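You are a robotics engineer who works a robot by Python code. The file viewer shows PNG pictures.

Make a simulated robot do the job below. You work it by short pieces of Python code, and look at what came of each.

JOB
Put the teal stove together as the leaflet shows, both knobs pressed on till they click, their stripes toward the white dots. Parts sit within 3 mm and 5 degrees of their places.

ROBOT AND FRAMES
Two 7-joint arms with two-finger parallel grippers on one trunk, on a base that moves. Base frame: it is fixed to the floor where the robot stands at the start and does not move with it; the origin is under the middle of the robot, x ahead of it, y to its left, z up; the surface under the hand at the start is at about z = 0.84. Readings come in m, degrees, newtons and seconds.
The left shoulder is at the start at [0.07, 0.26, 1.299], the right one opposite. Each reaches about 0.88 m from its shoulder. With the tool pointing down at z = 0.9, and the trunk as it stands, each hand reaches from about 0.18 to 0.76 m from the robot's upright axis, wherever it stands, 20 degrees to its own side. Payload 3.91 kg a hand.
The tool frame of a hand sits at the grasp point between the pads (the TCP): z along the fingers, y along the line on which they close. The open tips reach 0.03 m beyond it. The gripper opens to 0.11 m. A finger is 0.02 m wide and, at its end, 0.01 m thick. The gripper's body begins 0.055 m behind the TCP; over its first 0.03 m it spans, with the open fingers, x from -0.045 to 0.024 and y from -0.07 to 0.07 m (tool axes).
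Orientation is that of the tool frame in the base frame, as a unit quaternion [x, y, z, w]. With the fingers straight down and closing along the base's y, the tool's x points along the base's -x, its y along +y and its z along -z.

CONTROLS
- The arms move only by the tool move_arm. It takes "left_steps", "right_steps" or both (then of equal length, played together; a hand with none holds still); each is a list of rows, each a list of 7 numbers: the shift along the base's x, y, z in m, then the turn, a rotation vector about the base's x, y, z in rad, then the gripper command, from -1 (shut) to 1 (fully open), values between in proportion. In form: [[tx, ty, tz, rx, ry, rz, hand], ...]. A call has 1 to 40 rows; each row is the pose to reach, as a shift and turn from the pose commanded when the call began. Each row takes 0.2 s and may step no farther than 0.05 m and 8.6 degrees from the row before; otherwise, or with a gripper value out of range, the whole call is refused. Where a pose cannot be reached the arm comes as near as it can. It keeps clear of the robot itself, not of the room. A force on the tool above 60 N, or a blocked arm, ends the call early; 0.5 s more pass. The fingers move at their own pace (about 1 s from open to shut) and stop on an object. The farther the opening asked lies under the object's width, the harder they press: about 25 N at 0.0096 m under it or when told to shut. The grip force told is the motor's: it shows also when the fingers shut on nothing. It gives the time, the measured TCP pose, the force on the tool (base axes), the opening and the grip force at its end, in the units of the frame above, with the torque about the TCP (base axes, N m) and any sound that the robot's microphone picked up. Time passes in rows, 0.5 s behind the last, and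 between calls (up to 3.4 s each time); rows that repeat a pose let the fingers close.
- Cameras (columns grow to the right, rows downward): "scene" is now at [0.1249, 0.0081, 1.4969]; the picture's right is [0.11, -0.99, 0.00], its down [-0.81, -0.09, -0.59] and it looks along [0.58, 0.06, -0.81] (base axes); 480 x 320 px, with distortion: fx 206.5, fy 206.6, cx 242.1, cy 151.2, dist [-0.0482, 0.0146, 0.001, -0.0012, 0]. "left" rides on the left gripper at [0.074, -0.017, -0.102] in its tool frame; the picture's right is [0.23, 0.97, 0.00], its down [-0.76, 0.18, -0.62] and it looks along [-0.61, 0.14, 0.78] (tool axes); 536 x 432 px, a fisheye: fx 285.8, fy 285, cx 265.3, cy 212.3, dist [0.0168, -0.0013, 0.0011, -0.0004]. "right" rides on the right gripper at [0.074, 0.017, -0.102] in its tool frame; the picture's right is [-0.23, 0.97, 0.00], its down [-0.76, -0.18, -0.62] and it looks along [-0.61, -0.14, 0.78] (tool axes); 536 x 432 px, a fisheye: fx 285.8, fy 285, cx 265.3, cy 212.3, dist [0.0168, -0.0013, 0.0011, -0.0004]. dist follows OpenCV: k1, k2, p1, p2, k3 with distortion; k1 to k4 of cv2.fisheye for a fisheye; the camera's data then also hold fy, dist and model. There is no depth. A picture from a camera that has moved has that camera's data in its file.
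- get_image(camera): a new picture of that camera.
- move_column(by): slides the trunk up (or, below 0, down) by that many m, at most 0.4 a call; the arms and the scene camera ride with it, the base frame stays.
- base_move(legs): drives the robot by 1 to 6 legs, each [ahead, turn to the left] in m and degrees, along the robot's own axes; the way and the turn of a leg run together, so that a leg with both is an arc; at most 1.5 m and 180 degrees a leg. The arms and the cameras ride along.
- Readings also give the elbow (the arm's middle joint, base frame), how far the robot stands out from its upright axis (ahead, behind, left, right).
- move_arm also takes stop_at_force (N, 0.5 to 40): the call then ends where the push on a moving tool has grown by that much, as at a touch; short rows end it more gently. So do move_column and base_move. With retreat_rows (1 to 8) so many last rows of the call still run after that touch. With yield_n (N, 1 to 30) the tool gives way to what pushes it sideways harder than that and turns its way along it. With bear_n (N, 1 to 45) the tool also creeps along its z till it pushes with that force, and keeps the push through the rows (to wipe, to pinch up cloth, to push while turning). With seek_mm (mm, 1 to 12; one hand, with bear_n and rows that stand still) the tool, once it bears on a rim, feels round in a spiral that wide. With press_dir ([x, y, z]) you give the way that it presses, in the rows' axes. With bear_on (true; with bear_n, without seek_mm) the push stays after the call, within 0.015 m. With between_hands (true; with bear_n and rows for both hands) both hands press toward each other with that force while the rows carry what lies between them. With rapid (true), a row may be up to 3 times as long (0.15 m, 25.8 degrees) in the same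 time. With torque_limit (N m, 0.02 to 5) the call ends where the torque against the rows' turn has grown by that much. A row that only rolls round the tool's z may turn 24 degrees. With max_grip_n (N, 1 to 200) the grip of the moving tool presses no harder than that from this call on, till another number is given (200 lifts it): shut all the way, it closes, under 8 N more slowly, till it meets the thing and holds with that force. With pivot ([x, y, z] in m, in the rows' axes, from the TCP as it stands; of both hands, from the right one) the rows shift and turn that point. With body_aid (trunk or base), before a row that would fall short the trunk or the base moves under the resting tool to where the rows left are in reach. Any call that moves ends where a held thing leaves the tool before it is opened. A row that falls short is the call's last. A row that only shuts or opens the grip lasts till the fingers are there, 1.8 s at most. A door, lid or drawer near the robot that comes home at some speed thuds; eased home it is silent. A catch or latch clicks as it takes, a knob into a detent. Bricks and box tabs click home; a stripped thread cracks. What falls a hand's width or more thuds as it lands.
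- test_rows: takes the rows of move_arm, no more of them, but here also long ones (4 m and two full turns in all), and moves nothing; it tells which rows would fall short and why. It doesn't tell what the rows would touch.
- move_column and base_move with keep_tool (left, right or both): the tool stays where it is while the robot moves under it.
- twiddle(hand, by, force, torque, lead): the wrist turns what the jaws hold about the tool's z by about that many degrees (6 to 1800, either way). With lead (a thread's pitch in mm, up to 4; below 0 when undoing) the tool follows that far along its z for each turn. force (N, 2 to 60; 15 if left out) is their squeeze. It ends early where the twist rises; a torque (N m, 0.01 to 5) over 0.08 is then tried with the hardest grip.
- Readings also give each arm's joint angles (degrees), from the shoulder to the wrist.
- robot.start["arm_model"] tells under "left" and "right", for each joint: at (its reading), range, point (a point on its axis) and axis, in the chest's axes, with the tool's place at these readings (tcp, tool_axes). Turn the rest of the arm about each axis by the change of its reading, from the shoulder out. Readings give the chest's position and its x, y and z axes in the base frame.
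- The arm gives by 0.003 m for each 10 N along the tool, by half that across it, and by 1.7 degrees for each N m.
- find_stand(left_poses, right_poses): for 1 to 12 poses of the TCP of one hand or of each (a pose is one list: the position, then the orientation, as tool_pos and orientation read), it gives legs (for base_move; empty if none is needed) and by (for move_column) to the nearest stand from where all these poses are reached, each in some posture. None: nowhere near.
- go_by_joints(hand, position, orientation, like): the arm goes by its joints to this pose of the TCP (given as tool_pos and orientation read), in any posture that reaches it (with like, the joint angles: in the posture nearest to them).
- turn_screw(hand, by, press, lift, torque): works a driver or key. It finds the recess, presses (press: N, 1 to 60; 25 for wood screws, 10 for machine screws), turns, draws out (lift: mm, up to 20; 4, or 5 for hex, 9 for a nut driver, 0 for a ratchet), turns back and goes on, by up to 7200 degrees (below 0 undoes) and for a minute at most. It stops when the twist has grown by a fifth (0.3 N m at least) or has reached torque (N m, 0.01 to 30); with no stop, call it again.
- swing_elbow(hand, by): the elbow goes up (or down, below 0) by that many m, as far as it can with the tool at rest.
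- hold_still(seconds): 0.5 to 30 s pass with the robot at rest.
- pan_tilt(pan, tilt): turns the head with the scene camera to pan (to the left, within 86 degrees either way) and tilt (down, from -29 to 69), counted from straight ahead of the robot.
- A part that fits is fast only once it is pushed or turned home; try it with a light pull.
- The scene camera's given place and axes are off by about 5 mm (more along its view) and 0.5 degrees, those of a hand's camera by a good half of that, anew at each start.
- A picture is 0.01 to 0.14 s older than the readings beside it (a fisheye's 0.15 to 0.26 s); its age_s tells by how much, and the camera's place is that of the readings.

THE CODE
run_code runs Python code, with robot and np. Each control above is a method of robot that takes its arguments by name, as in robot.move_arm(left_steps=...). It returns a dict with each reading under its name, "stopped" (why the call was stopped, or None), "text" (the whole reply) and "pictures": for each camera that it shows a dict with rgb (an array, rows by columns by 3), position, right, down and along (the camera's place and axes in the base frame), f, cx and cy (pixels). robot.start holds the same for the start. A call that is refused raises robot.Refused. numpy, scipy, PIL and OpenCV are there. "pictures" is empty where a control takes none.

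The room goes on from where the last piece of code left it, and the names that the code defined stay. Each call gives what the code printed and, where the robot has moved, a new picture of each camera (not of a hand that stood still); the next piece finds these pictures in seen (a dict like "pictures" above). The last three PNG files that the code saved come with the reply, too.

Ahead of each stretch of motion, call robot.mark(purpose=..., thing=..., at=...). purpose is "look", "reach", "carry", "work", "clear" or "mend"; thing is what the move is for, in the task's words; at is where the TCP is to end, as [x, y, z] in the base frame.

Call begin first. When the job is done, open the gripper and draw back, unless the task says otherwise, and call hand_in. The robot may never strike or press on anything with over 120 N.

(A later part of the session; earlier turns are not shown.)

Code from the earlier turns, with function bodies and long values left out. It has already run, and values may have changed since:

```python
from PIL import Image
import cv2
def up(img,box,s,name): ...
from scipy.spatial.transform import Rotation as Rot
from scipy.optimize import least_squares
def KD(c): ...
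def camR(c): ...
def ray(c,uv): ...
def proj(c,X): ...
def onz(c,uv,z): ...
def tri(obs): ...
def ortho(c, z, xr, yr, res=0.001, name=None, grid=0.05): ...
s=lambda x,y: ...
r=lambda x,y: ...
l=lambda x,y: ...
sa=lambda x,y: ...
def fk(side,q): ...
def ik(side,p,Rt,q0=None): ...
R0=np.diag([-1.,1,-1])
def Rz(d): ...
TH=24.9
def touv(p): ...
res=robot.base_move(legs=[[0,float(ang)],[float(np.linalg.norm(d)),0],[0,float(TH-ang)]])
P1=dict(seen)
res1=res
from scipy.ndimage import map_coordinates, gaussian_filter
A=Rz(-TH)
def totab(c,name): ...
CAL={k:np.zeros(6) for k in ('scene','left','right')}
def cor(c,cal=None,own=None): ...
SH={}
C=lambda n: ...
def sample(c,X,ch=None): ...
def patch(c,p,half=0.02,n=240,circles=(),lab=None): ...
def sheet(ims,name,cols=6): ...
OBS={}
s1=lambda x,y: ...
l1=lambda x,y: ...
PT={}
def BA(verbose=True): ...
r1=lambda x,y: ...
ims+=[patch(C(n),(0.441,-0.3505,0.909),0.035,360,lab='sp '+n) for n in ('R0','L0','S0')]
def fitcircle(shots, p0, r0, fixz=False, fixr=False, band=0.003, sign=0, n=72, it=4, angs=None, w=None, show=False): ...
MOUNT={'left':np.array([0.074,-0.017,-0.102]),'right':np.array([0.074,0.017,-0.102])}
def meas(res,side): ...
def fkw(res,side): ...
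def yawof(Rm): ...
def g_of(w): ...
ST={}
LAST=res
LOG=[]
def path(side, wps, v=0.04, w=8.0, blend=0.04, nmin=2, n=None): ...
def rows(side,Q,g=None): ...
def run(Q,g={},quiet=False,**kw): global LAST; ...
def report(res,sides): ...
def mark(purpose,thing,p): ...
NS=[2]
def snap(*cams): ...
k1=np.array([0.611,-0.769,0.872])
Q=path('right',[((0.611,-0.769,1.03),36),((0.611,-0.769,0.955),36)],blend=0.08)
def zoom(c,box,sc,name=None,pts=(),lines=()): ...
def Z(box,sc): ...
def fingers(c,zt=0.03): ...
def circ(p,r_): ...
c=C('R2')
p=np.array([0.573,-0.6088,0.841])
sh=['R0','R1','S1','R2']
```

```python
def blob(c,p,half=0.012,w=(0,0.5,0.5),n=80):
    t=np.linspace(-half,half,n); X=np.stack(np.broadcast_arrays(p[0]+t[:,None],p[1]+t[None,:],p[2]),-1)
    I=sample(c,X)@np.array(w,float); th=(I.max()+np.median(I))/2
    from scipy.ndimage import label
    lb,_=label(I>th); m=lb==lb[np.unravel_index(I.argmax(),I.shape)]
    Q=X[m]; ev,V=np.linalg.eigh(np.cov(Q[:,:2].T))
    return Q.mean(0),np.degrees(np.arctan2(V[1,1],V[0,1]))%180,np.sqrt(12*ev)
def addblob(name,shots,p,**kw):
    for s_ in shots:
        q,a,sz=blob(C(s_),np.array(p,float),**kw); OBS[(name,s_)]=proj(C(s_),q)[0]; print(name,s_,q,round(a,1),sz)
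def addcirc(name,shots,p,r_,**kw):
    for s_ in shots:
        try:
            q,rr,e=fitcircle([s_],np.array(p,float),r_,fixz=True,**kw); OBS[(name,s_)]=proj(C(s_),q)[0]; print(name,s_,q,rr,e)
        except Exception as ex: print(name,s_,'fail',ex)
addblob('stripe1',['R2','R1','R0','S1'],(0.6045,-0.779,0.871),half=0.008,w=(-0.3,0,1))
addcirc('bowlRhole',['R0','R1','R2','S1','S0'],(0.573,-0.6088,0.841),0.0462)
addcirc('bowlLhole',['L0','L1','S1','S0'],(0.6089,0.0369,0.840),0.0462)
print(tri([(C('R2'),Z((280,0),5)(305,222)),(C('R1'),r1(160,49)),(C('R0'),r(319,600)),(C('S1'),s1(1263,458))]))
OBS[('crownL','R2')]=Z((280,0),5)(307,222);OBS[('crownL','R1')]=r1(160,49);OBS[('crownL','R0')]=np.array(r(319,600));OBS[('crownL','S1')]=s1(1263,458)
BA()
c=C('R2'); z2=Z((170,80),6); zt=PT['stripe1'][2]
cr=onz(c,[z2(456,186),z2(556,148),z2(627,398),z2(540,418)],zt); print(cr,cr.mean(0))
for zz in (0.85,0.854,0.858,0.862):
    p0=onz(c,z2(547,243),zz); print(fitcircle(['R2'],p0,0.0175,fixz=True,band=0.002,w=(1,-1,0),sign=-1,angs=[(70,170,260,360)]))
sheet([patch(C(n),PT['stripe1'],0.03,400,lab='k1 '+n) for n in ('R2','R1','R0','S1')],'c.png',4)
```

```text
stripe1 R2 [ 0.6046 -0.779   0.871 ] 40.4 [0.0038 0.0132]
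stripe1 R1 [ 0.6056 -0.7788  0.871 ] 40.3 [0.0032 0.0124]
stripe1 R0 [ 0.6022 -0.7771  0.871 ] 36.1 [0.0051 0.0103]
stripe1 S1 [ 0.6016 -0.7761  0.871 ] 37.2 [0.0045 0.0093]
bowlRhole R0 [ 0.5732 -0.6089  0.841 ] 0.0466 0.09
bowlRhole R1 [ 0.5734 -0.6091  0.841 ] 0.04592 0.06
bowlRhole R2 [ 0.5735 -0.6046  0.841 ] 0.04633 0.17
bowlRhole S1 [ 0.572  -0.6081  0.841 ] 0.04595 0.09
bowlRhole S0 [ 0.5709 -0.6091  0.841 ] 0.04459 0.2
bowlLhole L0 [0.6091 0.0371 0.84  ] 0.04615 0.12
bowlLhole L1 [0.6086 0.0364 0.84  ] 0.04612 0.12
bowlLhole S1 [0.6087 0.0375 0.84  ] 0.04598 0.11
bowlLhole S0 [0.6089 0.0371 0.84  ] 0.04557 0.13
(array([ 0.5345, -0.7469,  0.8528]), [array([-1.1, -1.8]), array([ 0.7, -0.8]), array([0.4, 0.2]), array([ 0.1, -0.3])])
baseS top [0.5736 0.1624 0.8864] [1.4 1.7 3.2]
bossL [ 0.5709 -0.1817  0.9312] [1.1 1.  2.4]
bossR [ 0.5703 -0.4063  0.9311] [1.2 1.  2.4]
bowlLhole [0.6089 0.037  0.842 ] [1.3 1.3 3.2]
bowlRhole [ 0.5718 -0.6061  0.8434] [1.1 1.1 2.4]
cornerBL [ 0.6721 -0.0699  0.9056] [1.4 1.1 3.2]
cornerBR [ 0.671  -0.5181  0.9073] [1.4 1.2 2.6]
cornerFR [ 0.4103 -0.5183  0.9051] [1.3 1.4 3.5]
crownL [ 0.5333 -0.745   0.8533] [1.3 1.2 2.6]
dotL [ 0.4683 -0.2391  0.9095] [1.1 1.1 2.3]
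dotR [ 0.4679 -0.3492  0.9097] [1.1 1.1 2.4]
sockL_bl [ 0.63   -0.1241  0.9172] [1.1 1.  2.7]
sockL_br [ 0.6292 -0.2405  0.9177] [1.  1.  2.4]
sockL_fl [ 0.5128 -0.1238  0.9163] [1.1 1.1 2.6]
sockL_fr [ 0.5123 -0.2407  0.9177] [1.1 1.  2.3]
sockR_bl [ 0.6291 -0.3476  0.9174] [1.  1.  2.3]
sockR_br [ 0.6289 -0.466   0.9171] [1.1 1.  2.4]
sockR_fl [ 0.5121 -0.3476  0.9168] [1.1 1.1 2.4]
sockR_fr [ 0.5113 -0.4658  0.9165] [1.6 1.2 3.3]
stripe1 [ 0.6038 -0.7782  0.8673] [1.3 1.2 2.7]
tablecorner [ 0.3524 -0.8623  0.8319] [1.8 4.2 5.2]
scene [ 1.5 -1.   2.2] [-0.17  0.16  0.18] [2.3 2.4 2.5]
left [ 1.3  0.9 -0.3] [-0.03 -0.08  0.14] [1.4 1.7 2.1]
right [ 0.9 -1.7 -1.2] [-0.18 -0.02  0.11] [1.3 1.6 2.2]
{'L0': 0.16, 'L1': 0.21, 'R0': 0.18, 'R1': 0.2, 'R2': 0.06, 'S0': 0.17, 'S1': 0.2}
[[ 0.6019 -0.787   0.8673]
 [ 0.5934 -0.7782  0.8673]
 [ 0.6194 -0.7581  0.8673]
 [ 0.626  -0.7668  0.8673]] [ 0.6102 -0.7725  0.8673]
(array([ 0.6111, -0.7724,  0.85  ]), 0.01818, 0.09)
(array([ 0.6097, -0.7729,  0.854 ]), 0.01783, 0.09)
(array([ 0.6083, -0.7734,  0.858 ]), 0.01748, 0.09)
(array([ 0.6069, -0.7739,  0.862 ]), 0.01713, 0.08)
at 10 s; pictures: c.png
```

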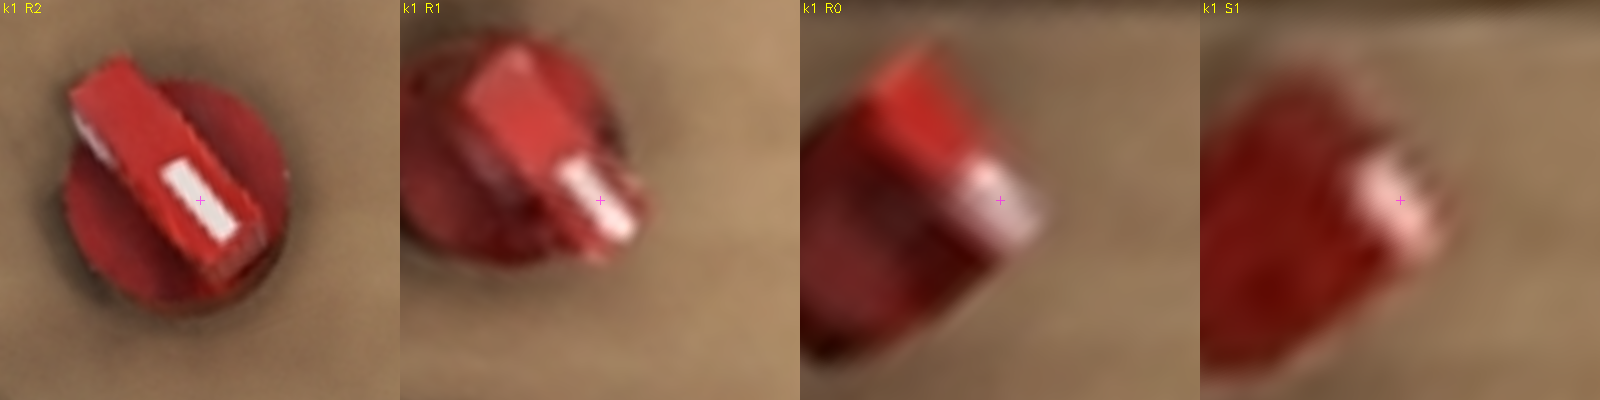

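```python
for n,rs in (('R0',robot.start),('L0',robot.start),('R1',res1),('L1',res1)):
    side=SH[n]['name']; p,Rm=meas(rs,side); SH[n]['Rt']=Rm; p2=SH[n]['position']-Rm@MOUNT[side]
    SH[n]['position']=SH[n]['position']+(p-p2)/2; SH[n]['tcp']=(p+p2)/2; SH[n]['w']=0.11
def toolcam(n,cal=None):
    c=cor(SH[n],cal,np.zeros(6)); d=dict(c); Rm=c['Rt']
    d['position']=Rm.T@(c['position']-c['tcp'])
    for k in('right','down','along'): d[k]=Rm.T@c[k]
    d['Rt']=np.eye(3); d['tcp']=np.zeros(3); return d
bx={'R1':[(140,170,190,220),(355,122,405,172)],'R2':[(195,155,245,205),(290,137,340,187)],'L0':[(127,118,177,168),(345,160,395,210)],'L1':[(127,118,177,168),(345,160,395,210)]}
sheet([zoom(toolcam(n),b,8,lines=fingers(toolcam(n))) for n in bx for b in bx[n]],'a.png',4)
```

```text
at 10 s; pictures: a.png
```

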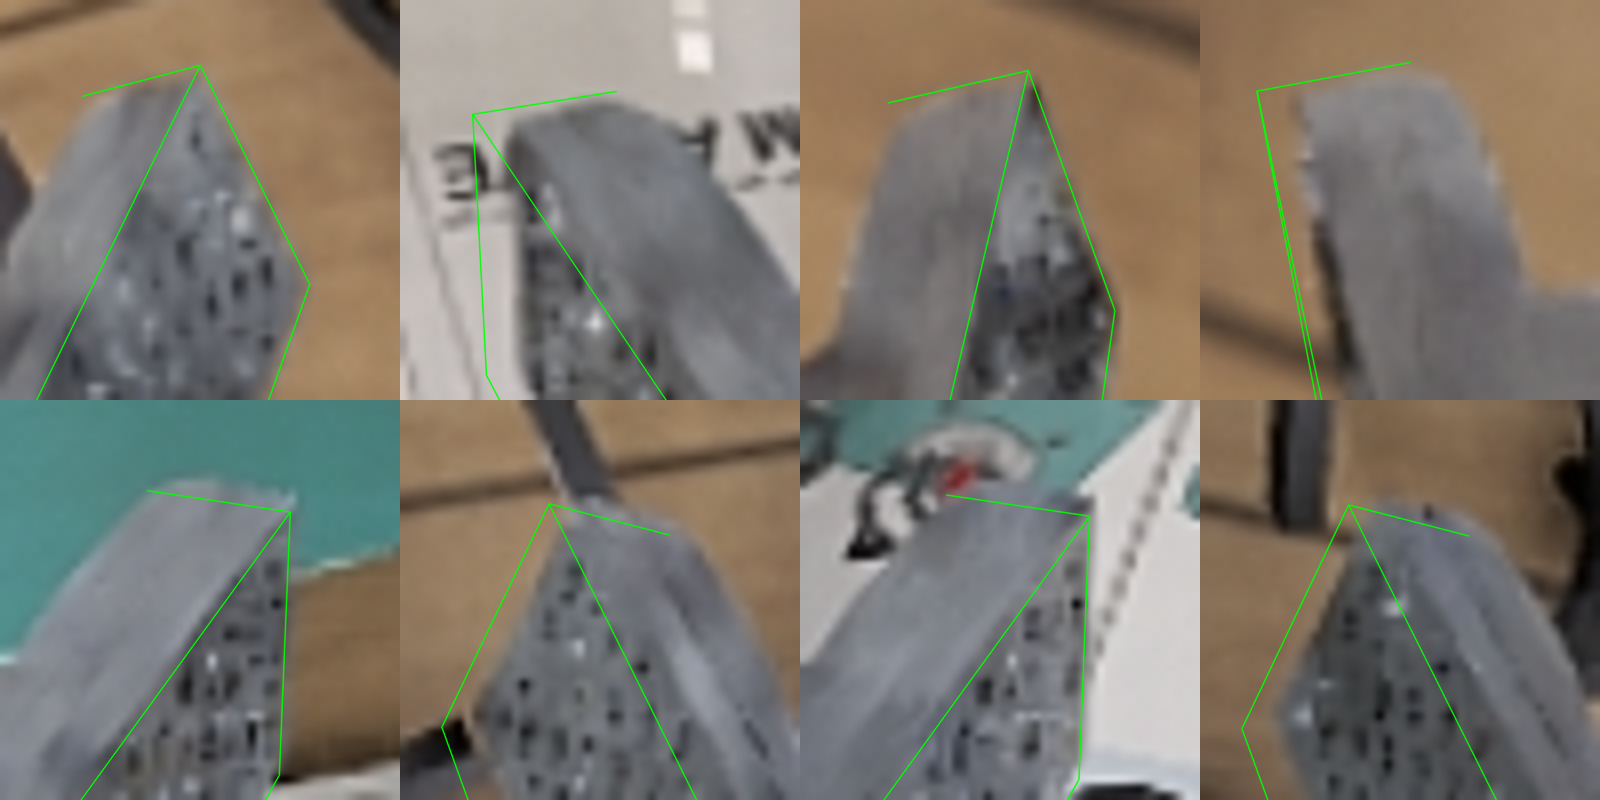

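```python
FOBS=[('R1',Z(bx['R1'][0],8)(197,77),1,-1),('R1',Z(bx['R1'][0],8)(304,282),-1,-1),('R1',Z(bx['R1'][1],8)(105,128),1,1),('R1',Z(bx['R1'][1],8)(122,378),-1,1),
('R2',Z(bx['R2'][0],8)(233,80),1,-1),('R2',Z(bx['R2'][0],8)(319,313),-1,-1),('R2',Z(bx['R2'][1],8)(97,95),1,1),
('L0',Z(bx['L0'][0],8)(297,96),1,-1),('L0',Z(bx['L0'][0],8)(290,362),-1,-1),('L0',Z(bx['L0'][1],8)(176,96),1,1),('L0',Z(bx['L0'][1],8)(73,315),-1,1)]
FP=np.zeros(3); ZPRI={}; ZEQ=[]
def BA(verbose=True):
    global FP
    names=sorted({k for k,_ in OBS if sum(1 for a,b in OBS if a==k)>1}); shots=sorted({s_ for k,s_ in OBS if k in names})
    for n in names:
        if n not in PT: PT[n]=tri([(C(s_),uv) for (k,s_),uv in OBS.items() if k==n])[0]
    cams=['scene','left','right']
    x0=np.r_[np.concatenate([CAL[k] for k in cams]),np.concatenate([SH[s_].get('own',np.zeros(6)) for s_ in shots]),np.concatenate([PT[n] for n in names]),FP]
    per={s_:([names.index(k) for (k,t) in OBS if t==s_ and k in names],np.array([uv for (k,t),uv in OBS.items() if t==s_ and k in names])) for s_ in shots}
    ns=len(shots)
    def f(x,raw=False):
        cal={k:x[6*i:6*i+6] for i,k in enumerate(cams)}; own=x[18:18+6*ns].reshape(-1,6); X=x[18+6*ns:-3].reshape(-1,3); fp=x[-3:]
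        out=[(proj(cor(SH[s_],cal,own[i]),X[per[s_][0]])-per[s_][1]).ravel() for i,s_ in enumerate(shots)]
        tc={n:toolcam(n,cal) for n in {o[0] for o in FOBS}}
        fo=np.concatenate([proj(tc[n],[sx*(.01+fp[0]),sy*(SH[n]['w']/2+fp[1]),.03+fp[2]])[0]-uv for n,uv,sx,sy in FOBS])
        if raw: return out,fo
        out=[o/0.35 for o in out]
        out=[np.sign(o)*np.sqrt(2*2.25*(np.sqrt(1+o**2/2.25)-1)) for o in out]
        out+= [fo/0.7,fp/[.0005,.001,.0007],cal['scene']/np.r_[.004,.004,.008,[.008]*3],cal['left']/np.r_[.0025,.0025,.004,[.005]*3],cal['right']/np.r_[.0025,.0025,.004,[.005]*3],(own/np.r_[[.0005]*3,[.001]*3]).ravel()]
        out+=[np.array([(X[names.index(k)][2]-z)/sg for k,(z,sg) in ZPRI.items()])]
        out+=[np.array([(X[names.index(a)][2]-X[names.index(b)][2])/.0002 for a,b in ZEQ])]
        return np.concatenate(out)
    o=least_squares(f,x0,x_scale=0.001,max_nfev=8); x=o.x; FP=x[-3:]
    for i,k in enumerate(cams): CAL[k]=x[6*i:6*i+6]
    for i,s_ in enumerate(shots): SH[s_]['own']=x[18+6*i:24+6*i]
    sd=np.sqrt(np.diag(np.linalg.inv(o.jac.T@o.jac)))
    for i,n in enumerate(names):
        PT[n]=x[18+6*ns+3*i:21+6*ns+3*i]
        if verbose is True or (verbose and n.startswith(tuple(verbose))): print(n,PT[n],np.round(sd[18+6*ns+3*i:21+6*ns+3*i]*1000,1))
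    for i,k in enumerate(cams): print(k,np.round(CAL[k][:3]*1000,1),np.round(np.degrees(CAL[k][3:]),2),np.round(sd[6*i:6*i+3]*1000,1))
    e,fo=f(x,True)
    print({s_:round(float(np.sqrt((e_**2).mean())),2) for s_,e_ in zip(shots,e)},'fingers',round(fo.std(),2),FP)
ZEQ+=[('bowlLhole','bowlRhole'),('dotL','dotR'),('bossL','bossR')]+[('sockL_fr',k) for k in PT if k.startswith('sock') and k!='sockL_fr']
BA(['boss','dot','stripe','bowl','crown'])
c=C('R2'); zt=PT['stripe1'][2]
cr=onz(c,[z2(456,186),z2(556,148),z2(627,398),z2(540,418)],zt); print(cr.mean(0))
for zz in (0.85,0.854,0.858):
    p0=onz(c,z2(547,243),zz); print(fitcircle(['R2'],p0,0.0175,fixz=True,band=0.002,w=(1,-1,0),sign=-1,angs=[(70,170,260,360)]))
```

```text
bossL [ 0.5713 -0.1831  0.9305] [0.7 0.6 1.3]
bossR [ 0.5707 -0.4073  0.9305] [0.8 0.6 1.3]
bowlLhole [0.6092 0.0361 0.8423] [0.9 0.8 1.2]
bowlRhole [ 0.5726 -0.6072  0.8423] [0.7 0.6 1.2]
crownL [ 0.5341 -0.746   0.8523] [0.7 0.6 1.4]
dotL [ 0.4687 -0.2404  0.909 ] [0.7 0.6 1.3]
dotR [ 0.4684 -0.3504  0.909 ] [0.7 0.6 1.3]
stripe1 [ 0.6045 -0.7791  0.8664] [0.8 0.6 1.5]
scene [ 3.6 -1.   2.9] [-0.16  0.08  0.19] [1.8 2.1 1.5]
left [-0.4  1.8 -0.2] [0.01 0.02 0.2 ] [0.4 0.6 1.1]
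right [-0.3 -2.5 -0.2] [-0.3  -0.02  0.1 ] [0.4 0.5 1.1]
{'L0': 0.16, 'L1': 0.16, 'R0': 0.17, 'R1': 0.22, 'R2': 0.06, 'S0': 0.19, 'S1': 0.2} fingers 0.45 [-0.0003  0.0009 -0.    ]
[ 0.6109 -0.7735  0.8664]
(array([ 0.6115, -0.7734,  0.85  ]), 0.01808, 0.09)
(array([ 0.6102, -0.774 ,  0.854 ]), 0.01774, 0.08)
(array([ 0.6088, -0.7745,  0.858 ]), 0.01738, 0.09)
at 10 s; pictures: none, as the robot has not moved
```

```python
def grab(side,p,yaw,nclose=1,v=0.03,**kw):
    Q=path(side,[(np.array(p)+[0,0,0.035],yaw),(p,yaw)],v=v,blend=0.012)
    G=np.r_[np.full(len(Q)+1,ST[side]['g']),np.full(nclose,-1.0)]
    Q=np.vstack([Q]+[Q[-1]]*(nclose+1))
    return run({side:Q},{side:G},**kw)
p=np.array([0.6109,-0.7735,0.8838])
mark('reach','first knob',p)
grab('right',p,39)
snap('right')
c=C('R3'); zoom(c,(170,90,370,270),5,'a.png',lines=fingers(c))
```

```text
t 12.4 stopped: None
  >> right joints allow a turn about the tool's z of: [100.0, -260.0]
  right cmd [ 0.6109 -0.7735  0.8838] meas [ 0.6102 -0.7731  0.8837] fk [ 0.6099 -0.7737  0.8841] yaw 39.0 zax [-0.0015 -0.0042] 
    F [ 0.2 -0.7  0. ] T [-0.01  0.   -0.04] w 0.0111 gf 25.5 q [89.5, 50.3, -124.2, 81.5, -55.9, 4.3, 83.0]
  shot R3 tcp by cam [ 0.609  -0.7728  0.8819]
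at 12 s; pictures: scene, right, a.png
```

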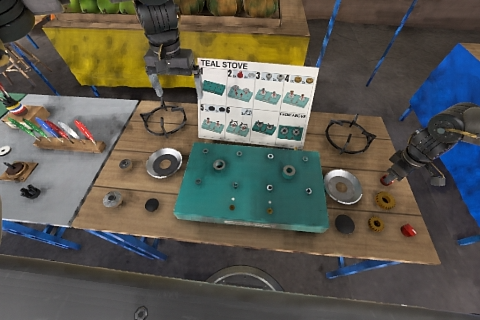

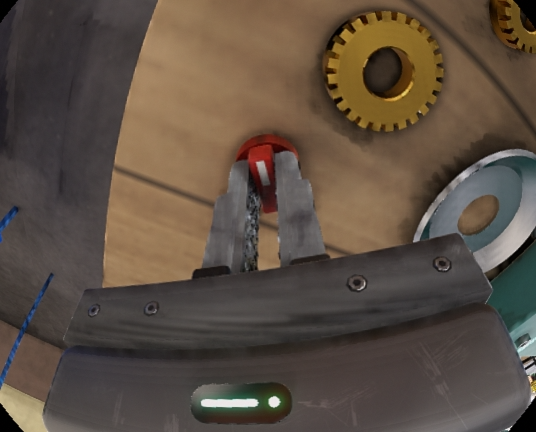

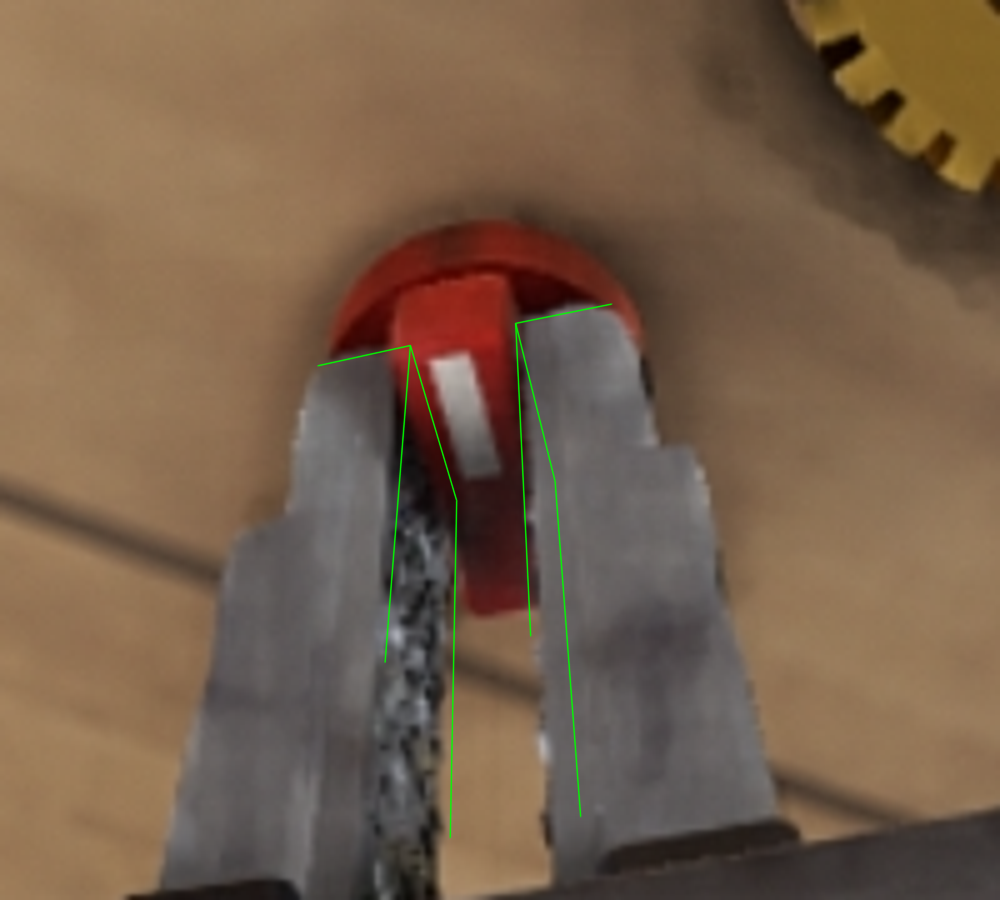

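```python
spL=np.array([0.4415,-0.2404,0.92])
mark('carry','first knob',spL+[0,0,0.04])
Q=path('right',[((0.6109,-0.7735,1.02),55),((0.4415,-0.2404,1.018),180)],blend=0.09)
print(len(Q),robot.test_rows(right_steps=rows('right',Q))['text'])
run({'right':Q})
snap('right','scene')
c=C('R4'); zoom(c,(170,40,370,240),5,'a.png',pts=[spL,PT['dotL']])
```

```text
21 every row is in reach
t 17.0 stopped: None
  >> right joints allow a turn about the tool's z of: [140.0, -210.0]
  right cmd [ 0.4415 -0.2404  1.018 ] meas [ 0.4419 -0.2403  1.0183] fk [ 0.4416 -0.2395  1.0195] yaw 179.9 zax [-0.0024 -0.0015] 
    F [ 0.3 -0.  -0.3] T [ 0.02 -0.01 -0.02] w 0.0111 gf 25.2 q [103.2, -13.3, -106.6, 111.1, -67.1, 5.3, 33.0]
  shot R4 tcp by cam [ 0.44   -0.2399  1.0174]
at 17 s; pictures: scene, right, a.png
```

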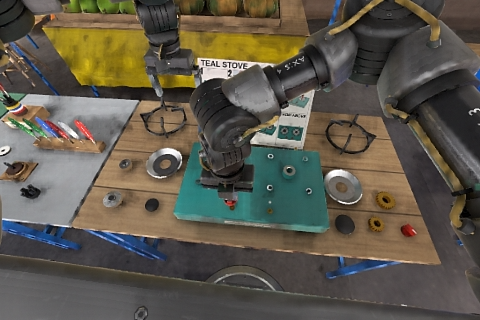

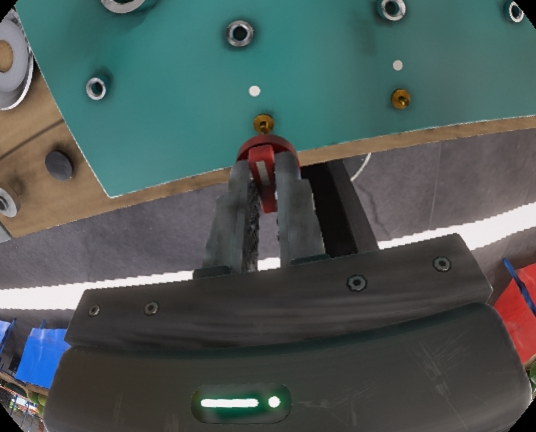

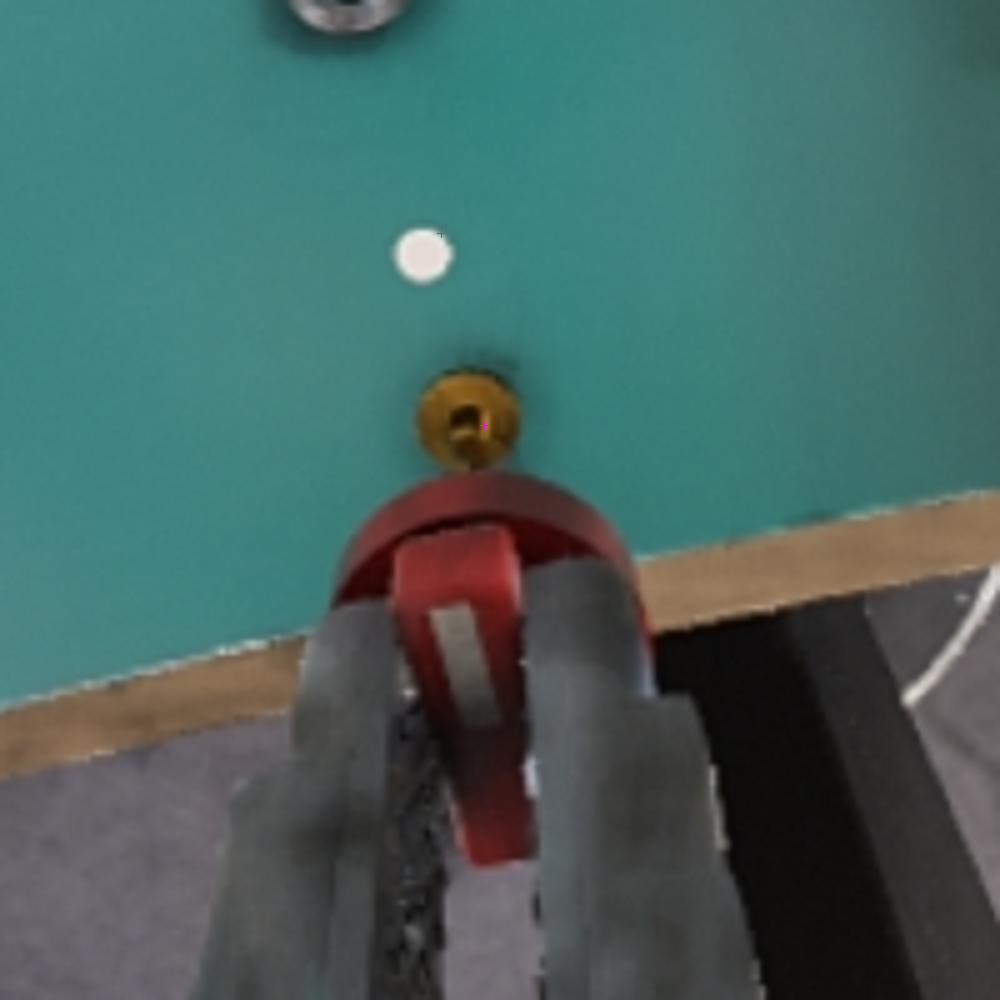

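```python
c=C('R4')
addblob('dotL',['R4'],onz(c,(254,91),0.909),half=0.008); addblob('dotR',['R4'],onz(c,(397.5,65),0.909),half=0.008)
for n in('dotL','dotR'): addblob(n,['R0','L0','S1'],PT[n],half=0.008)
for n,uv in (('colL',(263,124)),('colR',(400.5,99))):
    addcirc(n,['R4'],onz(c,uv,0.911),0.008,band=0.002,w=(1,0,-1),sign=-1)
addcirc('colR',['R0','L0','S1'],(0.441,-0.3504,0.911),0.008,band=0.003,w=(1,0,-1),sign=-1)
addcirc('colL',['S1'],(0.441,-0.2404,0.911),0.008,band=0.003,w=(1,0,-1),sign=-1)
bxs=[(80,70,120,110),(220,14,260,54),(372,-10,412,30),(496,-8,536,32),(380,80,420,120),(243,105,283,145),(90,177,130,217)]
sheet([zoom(c,b,10) for b in bxs],'a.png',4)
c3=C('R3'); zoom(c3,(310,0,536,290),4,'b.png')
```

```text
dotL R4 [ 0.4662 -0.237   0.909 ] 159.0 [0.0068 0.0069]
dotR R4 [ 0.4678 -0.3472  0.909 ] 27.1 [0.0068 0.0069]
dotL R0 [ 0.4685 -0.2402  0.909 ] 41.3 [0.0066 0.007 ]
dotL L0 [ 0.4686 -0.2406  0.909 ] 166.0 [0.0067 0.0068]
dotL S1 [ 0.468  -0.2402  0.909 ] 67.3 [0.006  0.0064]
dotR R0 [ 0.4682 -0.3504  0.909 ] 125.1 [0.0066 0.007 ]
dotR L0 [ 0.4685 -0.3504  0.909 ] 104.0 [0.0064 0.0066]
dotR S1 [ 0.4681 -0.3506  0.909 ] 162.4 [0.0056 0.0059]
colL R4 [ 0.4392 -0.2373  0.911 ] 0.00806 0.08
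colR R4 [ 0.4406 -0.3477  0.911 ] 0.00808 0.14
colR R0 [ 0.4412 -0.3501  0.911 ] 0.00812 0.13
colR L0 [ 0.4413 -0.351   0.911 ] 0.00813 0.17
colR S1 [ 0.4402 -0.351   0.911 ] 0.00799 0.12
colL S1 [ 0.4405 -0.2404  0.911 ] 0.00749 0.18
at 17 s; pictures: a.png, b.png
```

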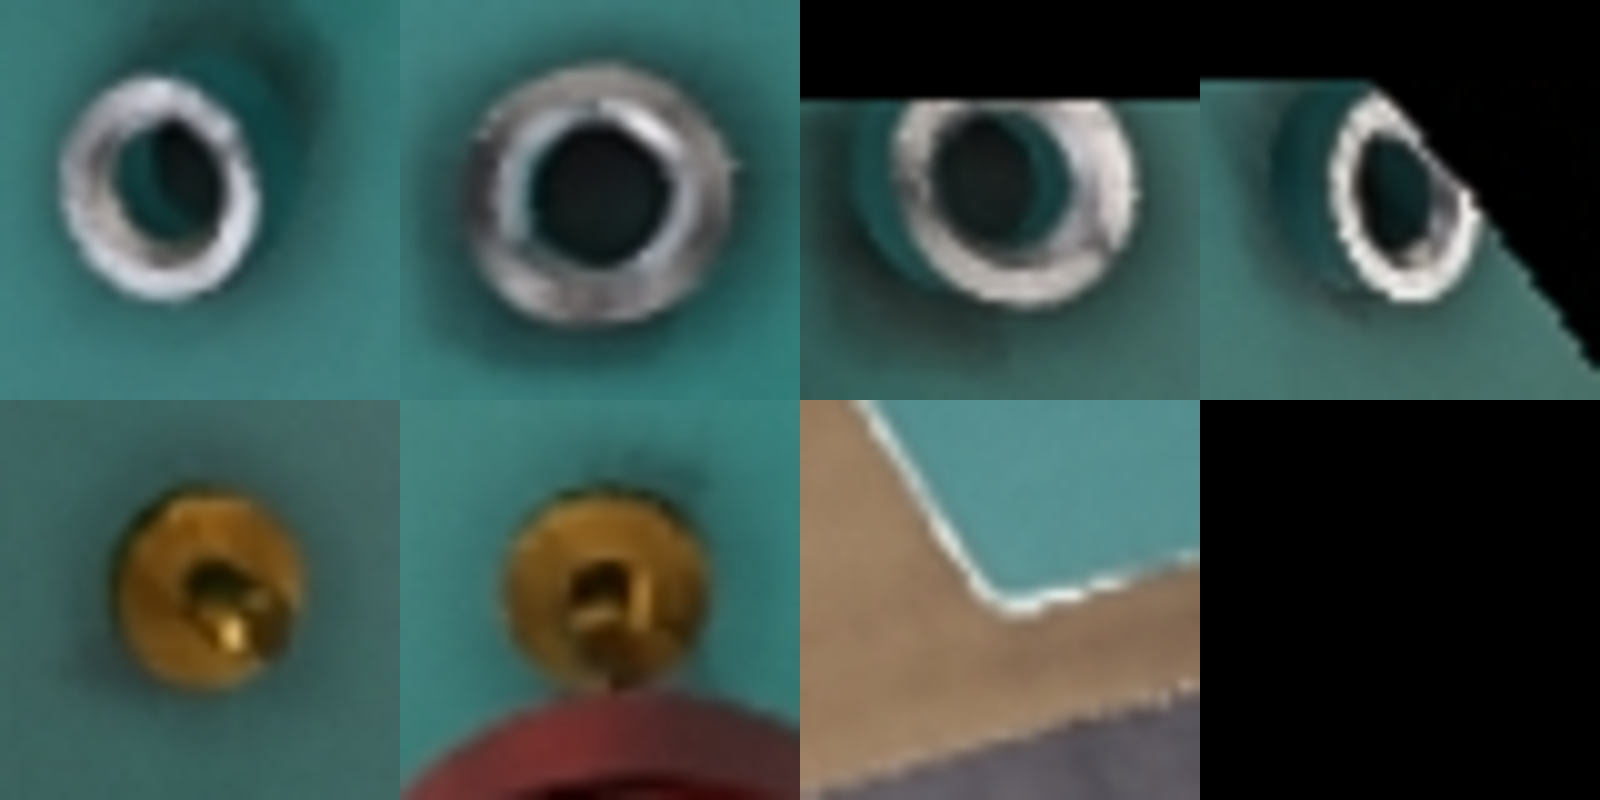

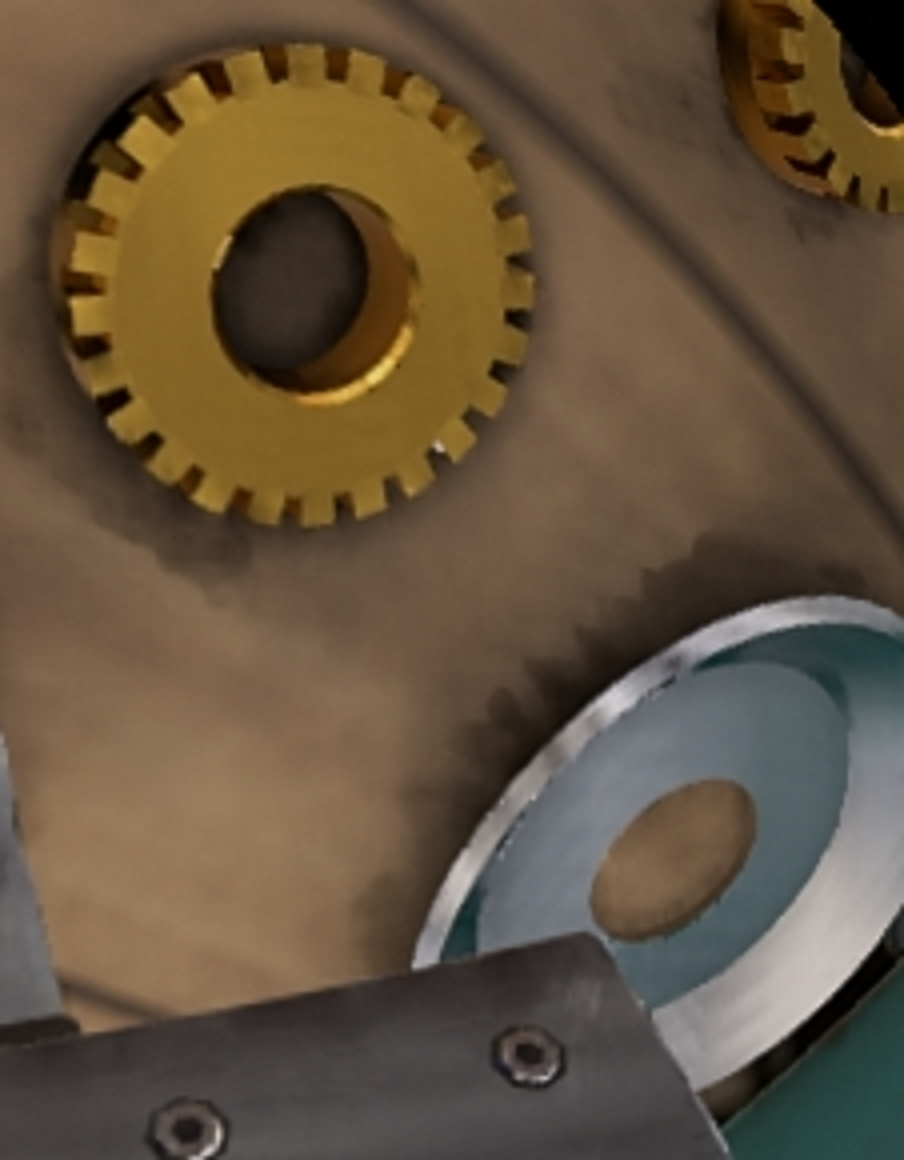

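```python
for n in('R0','R1','R2','R3','R4'):
    print(n,np.round(Rot.from_matrix(SH[n]['Rt'].T@camR(SH[n])).as_euler('xyz',degrees=True),2))
o4={'sockL_fl':Z(bxs[0],10)(161,187),'sockL_fr':Z(bxs[1],10)(200,195),'sockR_fl':Z(bxs[2],10)(214,175),'sockR_fr':Z(bxs[3],10)(203,193)}
for k in('dotL','dotR','colL','colR'): o4[k]=OBS.pop((k,'R4'))
# stove model about its centre line
VC=-0.2953; UB=0.571
SM={'dotL':(0.4685,VC+.055,.909),'dotR':(0.4685,VC-.055,.909),'colL':(0.4413,VC+.055,.911),'colR':(0.4413,VC-.055,.911),'bossL':(UB,VC+.1122,.9305),'bossR':(UB,VC-.1122,.9305)}
for b_,vv in(('L',VC+.1122),('R',VC-.1122)):
    for n,(a,b) in dict(fl=(-1,1),fr=(-1,-1),bl=(1,1),br=(1,-1)).items(): SM['sock%s_%s'%(b_,n)]=(UB+a*.0586,vv+b*.0586,.9167)
SM={k:np.array(v) for k,v in SM.items()}
for k in SM:
    if k in PT: print(k,np.round((PT[k]-SM[k])*1000,1),end='; ')
def local(n,obs,at,tilt=0.004):
    # stove pose as this picture sees it: shift at the point `at`, and turn
    c=cor(SH[n],None,np.zeros(6)); X=np.array([SM[k] for k in obs]); uv=np.array(list(obs.values())); at=np.array(at)
    f=lambda x:np.r_[(proj(c,(X-at)@Rot.from_rotvec(x[3:]).as_matrix().T+at+x[:3])-uv).ravel()/0.3,x[:3]/0.004,x[3:]/[tilt,tilt,0.02]]
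    o=least_squares(f,np.zeros(6),x_scale=0.001)
    print('\nlocal',n,'shift mm',np.round(o.x[:3]*1000,2),'turn',np.round(np.degrees(o.x[3:]),2),'rms px',round(0.3*np.sqrt((o.fun[:-6]**2).mean()),2))
    return o.x
local('R4',o4,SM['colL']); local('R4',o4,SM['colL'],0.0001); local('R4',o4,SM['colL'],0.03)
tc=toolcam('R4'); z4=Z((170,40),5)
for zz in(0.042,0.044,0.046):
    print(fitcircle([tc],(0,0,zz),0.018,fixz=True,fixr=True,band=0.002,w=(1,-1,0),sign=-1,angs=[(-60,60)]),fitcircle([tc],(0,0,zz),0.018,fixz=True,band=0.002,w=(1,-1,0),sign=-1,angs=[(-60,60)]))
for zz in(0.015,0.0174,0.019): 
    q=onz(tc,[z4(394,603),z4(521,580),z4(468,868),z4(450,607),z4(483,725)],zz); print(q[:,:2].ravel())
```

```text
R0 [-38.65   0.02 103.17]
R1 [-38.62   0.1  103.19]
R2 [-38.61   0.07 103.04]
R3 [-38.53   0.02 103.2 ]
R4 [-38.58  -0.08 103.16]
dotL [ 0.2 -0.1  0. ]; dotR [-0.1 -0.1  0. ]; bossL [ 0.3 -0.  -0. ]; bossR [-0.3  0.2 -0. ]; sockL_fl [ 0.7 -0.4 -0.1]; sockL_fr [ 0.4 -0.4 -0. ]; sockL_bl [ 0.9 -0.7 -0. ]; sockL_br [ 0.1 -0.3 -0. ]; sockR_fl [ 0.   0.2 -0.1]; sockR_fr [-1.  -0.5 -0. ]; sockR_bl [-0.  0. -0.]; sockR_br [-0.2 -0.9 -0.1]; 
local R4 shift mm [-2.01  2.69  0.17] turn [0.   0.31 0.81] rms px 0.3

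local R4 shift mm [-2.02  2.68 -0.11] turn [0.   0.   0.82] rms px 0.34

local R4 shift mm [-1.98  2.72  0.67] turn [-0.01  0.92  0.81] rms px 0.27
(array([-0.0009, -0.    ,  0.042 ]), 0.018, 0.1) (array([-0.0005, -0.    ,  0.042 ]), 0.01766, 0.07)
(array([-0.0017, -0.0003,  0.044 ]), 0.018, 0.1) (array([-0.0015, -0.0002,  0.044 ]), 0.01785, 0.08)
(array([-0.0024, -0.0005,  0.046 ]), 0.018, 0.09) (array([-0.0026, -0.0005,  0.046 ]), 0.0181, 0.08)
[ 0.017  -0.0048  0.0167  0.0071 -0.015  -0.0055  0.0154  0.0001  0.002   0.0001]
[ 0.0158 -0.0052  0.0154  0.0069 -0.0169 -0.0059  0.0142 -0.0002  0.0005 -0.0002]
[ 0.015  -0.0055  0.0146  0.0067 -0.0181 -0.0063  0.0133 -0.0005 -0.0005 -0.0005]
at 17 s; pictures: none, as the robot has not moved
```

```python
tk=ST['right']['p'][:2]+[-0.0007,0.0025]
mark('carry','first knob',[*tk,0.954])
Q=path('right',[((*tk,0.995),180.8),((*tk,0.969),180.8)],v=0.025,blend=0.01)
run({'right':Q})
mark('work','first knob',[*tk,0.954])
def still(side,n): return np.array([np.r_[ST[side]['p'],ST[side]['yaw']]]*n)
res=run({'right':still('right',8)},bear_n=25,seek_mm=3)
snap('right')
c=C('R5'); zoom(c,(170,60,370,260),5,'a.png')
```

```text
t 18.2 stopped: None
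  >> right joints allow a turn about the tool's z of: [140.0, -190.0]
  right cmd [ 0.4408 -0.2379  0.969 ] meas [ 0.4413 -0.2385  0.969 ] fk [ 0.442  -0.2381  0.9697] yaw -179.1 zax [0.0024 0.0015] 
    F [ 0.6 -0.2 -0.4] T [ 0.03 -0.    0.  ] w 0.011 gf 25.0 q [97.4, -15.0, -111.8, 107.9, -65.5, -0.5, 30.0]
t 22.2 stopped: stopped in row 8 (right hand): it sank and bears again, or is held from two sides; the commanded pose is now the measured one
  >> right joints allow a turn about the tool's z of: [140.0, -170.0]
  >> the right tool went since the first touch: [0.0019, -0.0016, -0.0092]
  >> heard: snap
  >> stopped in row 8 (right hand): it sank and bears again, or is held from two sides; the commanded pose is now the measured one
  right cmd [ 0.4431 -0.2403  0.9562] meas [ 0.4431 -0.2403  0.9562] fk [ 0.4423 -0.2405  0.9576] yaw -179.0 zax [ 0.0018 -0.0106] 
    F [-2.1 -0.9  1. ] T [0.05 0.02 0.02] w 0.0111 gf 25.2 q [96.0, -15.3, -113.0, 106.9, -65.5, -1.3, 29.1]
  shot R5 tcp by cam [ 0.4416 -0.2405  0.9558]
at 22 s; pictures: scene, right, a.png
```

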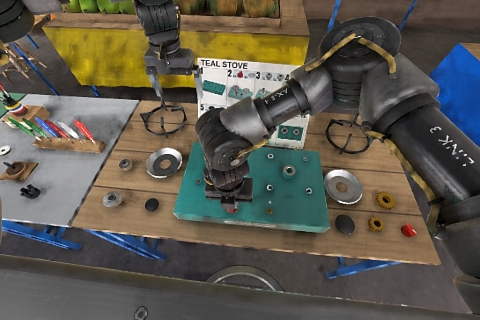

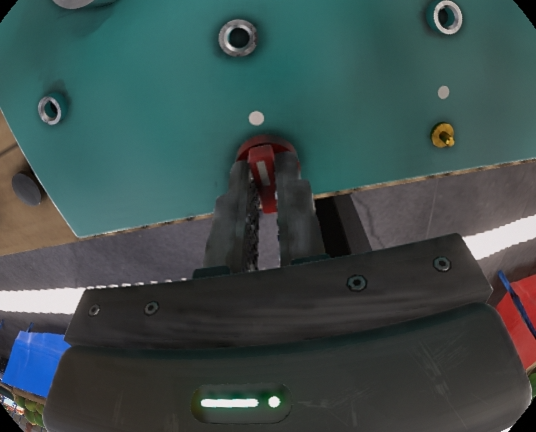

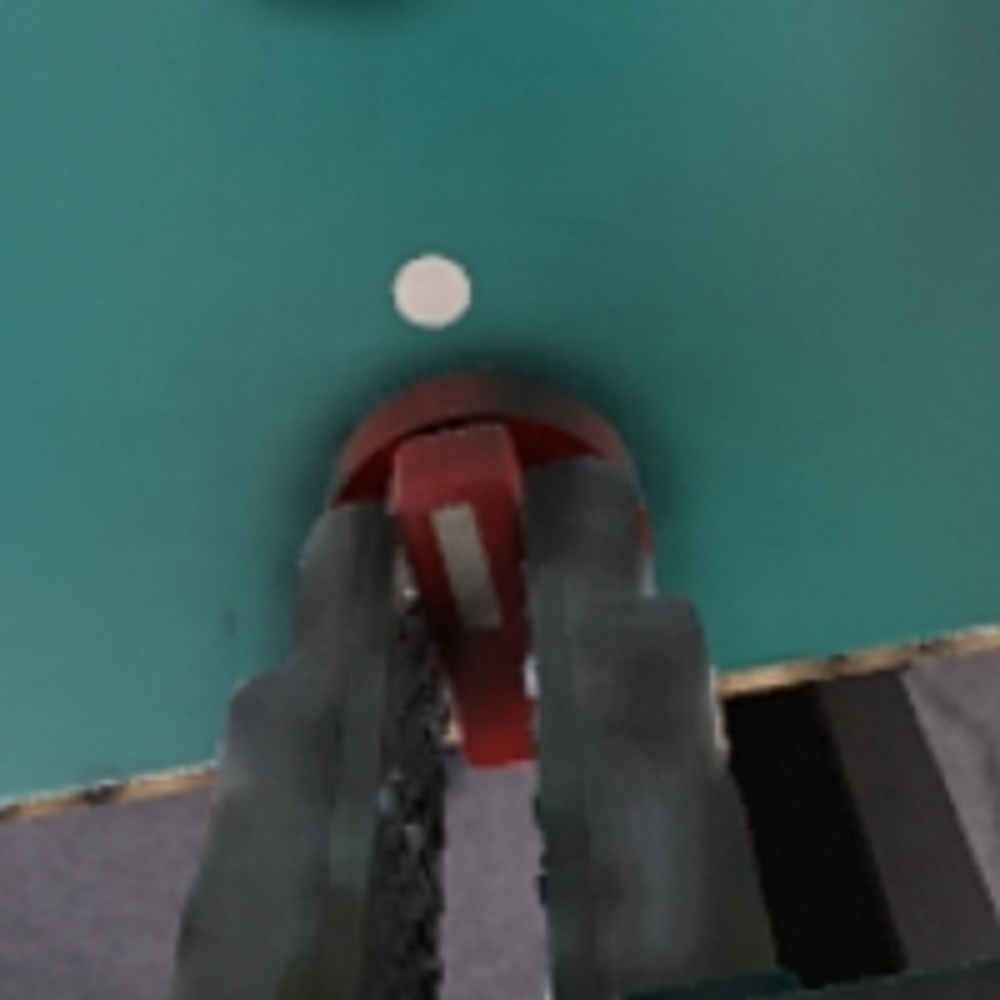

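```python
c=C('R5')
o5={}
for k,uv in(('dotL',(256,118)),('dotR',(443,92))): o5[k]=proj(c,blob(c,onz(c,uv,.909),half=0.007)[0])[0]
o5['colR']=proj(c,fitcircle([c],onz(c,(443,135),.911),.008,fixz=True,band=0.002,w=(1,0,-1),sign=-1)[0])[0]
for k,uv in(('sockL_fl',(49,110)),('sockL_fr',(237.5,37.5)),('sockR_fl',(447.5,17))):
    q=fitcircle([c],onz(c,uv,.9167),.009,fixz=True,band=0.002,w=(1,-.5,0),sign=-1); print(k,q); o5[k]=proj(c,q[0])[0]
local('R5',o5,SM['colL']);local('R5',o5,SM['colL'],0.03)
p=ST['right']['p'].copy(); y=ST['right']['yaw']
mark('work','first knob',p+[0,0,0.002])
run({'right':np.array([[*(p+[0,0,dz]),y] for dz in(0.0005,0.001,0.0015,0.002,0.0025,0.003,0.003,0.003)])},stop_at_force=4)
```

```text
sockL_fl (array([ 0.5128, -0.1247,  0.9167]), 0.00909, 0.1)
sockL_fr (array([ 0.5127, -0.2424,  0.9167]), 0.0091, 0.12)
sockR_fl (array([ 0.5125, -0.3495,  0.9167]), 0.00911, 0.09)

local R5 shift mm [ 0.19 -0.47  0.89] turn [ 0.04  0.4  -0.11] rms px 0.24

local R5 shift mm [ 0.19 -0.49  1.44] turn [ 0.17  1.02 -0.12] rms px 0.13
t 23.8 stopped: stopped in row 5 (right hand): the force on the tool changed by as much as was asked; the commanded pose now lies on the row's line, as far along as the tool got
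  >> right joints allow a turn about the tool's z of: [140.0, -180.0]
  >> stopped in row 5 (right hand): the force on the tool changed by as much as was asked; the commanded pose now lies on the row's line, as far along as the tool got
  right cmd [ 0.4431 -0.2403  0.9562] meas [ 0.4431 -0.2403  0.9562] fk [ 0.4425 -0.24    0.9578] yaw -179.0 zax [ 0.0038 -0.011 ] 
    F [-0.7 -0.8  0.4] T [0.05 0.01 0.  ] w 0.0111 gf 24.9 q [95.9, -15.3, -113.0, 106.8, -65.5, -1.4, 29.1]
at 24 s; pictures: scene
```

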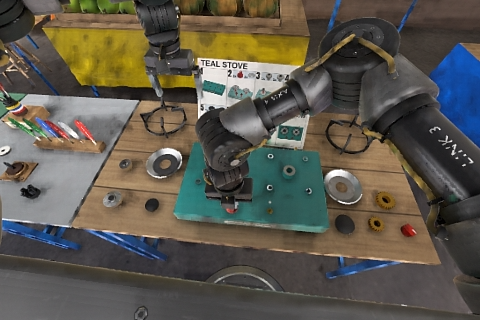

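```python
for k in list(OBS):
    if k[1]=='R2': OBS.pop(k)
for k,uv in o5.items(): OBS[(k,'R5')]=uv
c=C('R3')
OBS[('crownL','R3')]=Z((310,0),4)(316,294)
q=fitcircle([c],onz(c,Z((310,0),4)(673,860),0.8423),0.0207,fixz=True,band=0.003); print(q); OBS[('bowlRhole','R3')]=proj(c,q[0])[0]
# refine the sockets and bosses by circle fits in the hand pictures
for (k,s_) in list(OBS):
    if s_ in('R0','L0','R1','L1') and k.startswith('sock'):
        c=C(s_); p0=onz(c,OBS[(k,s_)],PT[k][2]); q=fitcircle([c],p0,.0091,fixz=True,fixr=True,band=0.0025,w=(1,-.5,0),sign=-1)
        if np.linalg.norm(q[0]-p0)<0.0012: OBS[(k,s_)]=proj(c,q[0])[0]
BA()
for n in('R0','S1','S0'):
    a=blob(C(n),np.array([0.6045,-0.779,0.8665]),half=0.01,w=(-0.6,0,1)); b=blob(C(n),np.array([0.430,-0.794,0.8665]),half=0.008,w=(-0.6,0,1)); print(n,a,b)
sheet([patch(C(n),(0.4372,-0.789,0.8665),0.03,400,lab='k2 '+n) for n in ('R0','S0','S1','S2')]+[patch(C(n),(0.6109,-0.7733,0.8665),0.03,400,lab='k1 '+n) for n in ('R0','S0','S1','S2')],'a.png',4)
```

```text
(array([ 0.5723, -0.6069,  0.8423]), 0.02057, 0.2)
baseS top [0.574  0.1612 0.8866] [0.8 1.3 2.1]
bossL [ 0.571  -0.1833  0.9309] [0.5 0.5 1.1]
bossR [ 0.5703 -0.4073  0.9309] [0.5 0.6 1.1]
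bowlLhole [0.6093 0.0358 0.8421] [0.7 0.7 1.1]
bowlRhole [ 0.5727 -0.6071  0.8421] [0.5 0.6 1.1]
colR [ 0.441  -0.3505  0.912 ] [0.4 0.5 1.1]
cornerBL [ 0.6721 -0.0714  0.906 ] [1.1 0.6 2.4]
cornerBR [ 0.6707 -0.5188  0.9073] [0.9 0.8 1.4]
cornerFR [ 0.4109 -0.5188  0.9051] [0.7 0.9 2.8]
crownL [ 0.5341 -0.746   0.8518] [0.5 0.5 1.2]
dotL [ 0.4684 -0.2405  0.9096] [0.4 0.4 1. ]
dotR [ 0.4681 -0.3505  0.9095] [0.4 0.5 1. ]
sockL_bl [ 0.6303 -0.1255  0.9172] [0.5 0.4 1. ]
sockL_br [ 0.63   -0.2424  0.9172] [0.5 0.5 1. ]
sockL_fl [ 0.5127 -0.125   0.9171] [0.5 0.5 1. ]
sockL_fr [ 0.5126 -0.2422  0.9172] [0.4 0.4 1. ]
sockR_bl [ 0.6296 -0.3492  0.9171] [0.5 0.5 1. ]
sockR_br [ 0.6291 -0.4669  0.9172] [0.5 0.5 1. ]
sockR_fl [ 0.5123 -0.3489  0.9172] [0.4 0.5 1. ]
sockR_fr [ 0.5118 -0.4666  0.9172] [0.6 0.6 1. ]
stripe1 [ 0.6043 -0.7787  0.8666] [0.8 1.2 2. ]
tablecorner [ 0.3531 -0.8622  0.8315] [0.9 4.  4.3]
scene [ 3.8 -0.9  3.3] [-0.14  0.08  0.21] [1.6 2.1 1.3]
left [-0.3  1.8  0.1] [ 0.03 -0.04  0.19] [0.4 0.6 0.9]
right [-0.4 -2.4  0. ] [-0.29 -0.01  0.13] [0.3 0.5 0.8]
{'L0': 0.09, 'L1': 0.14, 'R0': 0.17, 'R1': 0.18, 'R3': 0.03, 'R5': 0.03, 'S0': 0.19, 'S1': 0.19} fingers 0.46 [-0.0003  0.0008 -0.    ]
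R0 (array([ 0.6038, -0.7795,  0.8665]), np.float64(39.00146435245833), array([0.0061, 0.0104])) (array([ 0.4308, -0.7928,  0.8665]), np.float64(33.52216587740077), array([0.0036, 0.0118]))
S1 (array([ 0.6048, -0.7781,  0.8665]), np.float64(35.67693982300719), array([0.0044, 0.009 ])) (array([ 0.4291, -0.7931,  0.8665]), np.float64(22.185074008928012), array([0.0033, 0.0054]))
S0 (array([ 0.6059, -0.7854,  0.8665]), np.float64(9.224638888806055), array([0.0081, 0.0214])) (array([ 0.4307, -0.7913,  0.8665]), np.float64(19.272912535774537), array([0.005 , 0.0096]))
at 24 s; pictures: a.png
```

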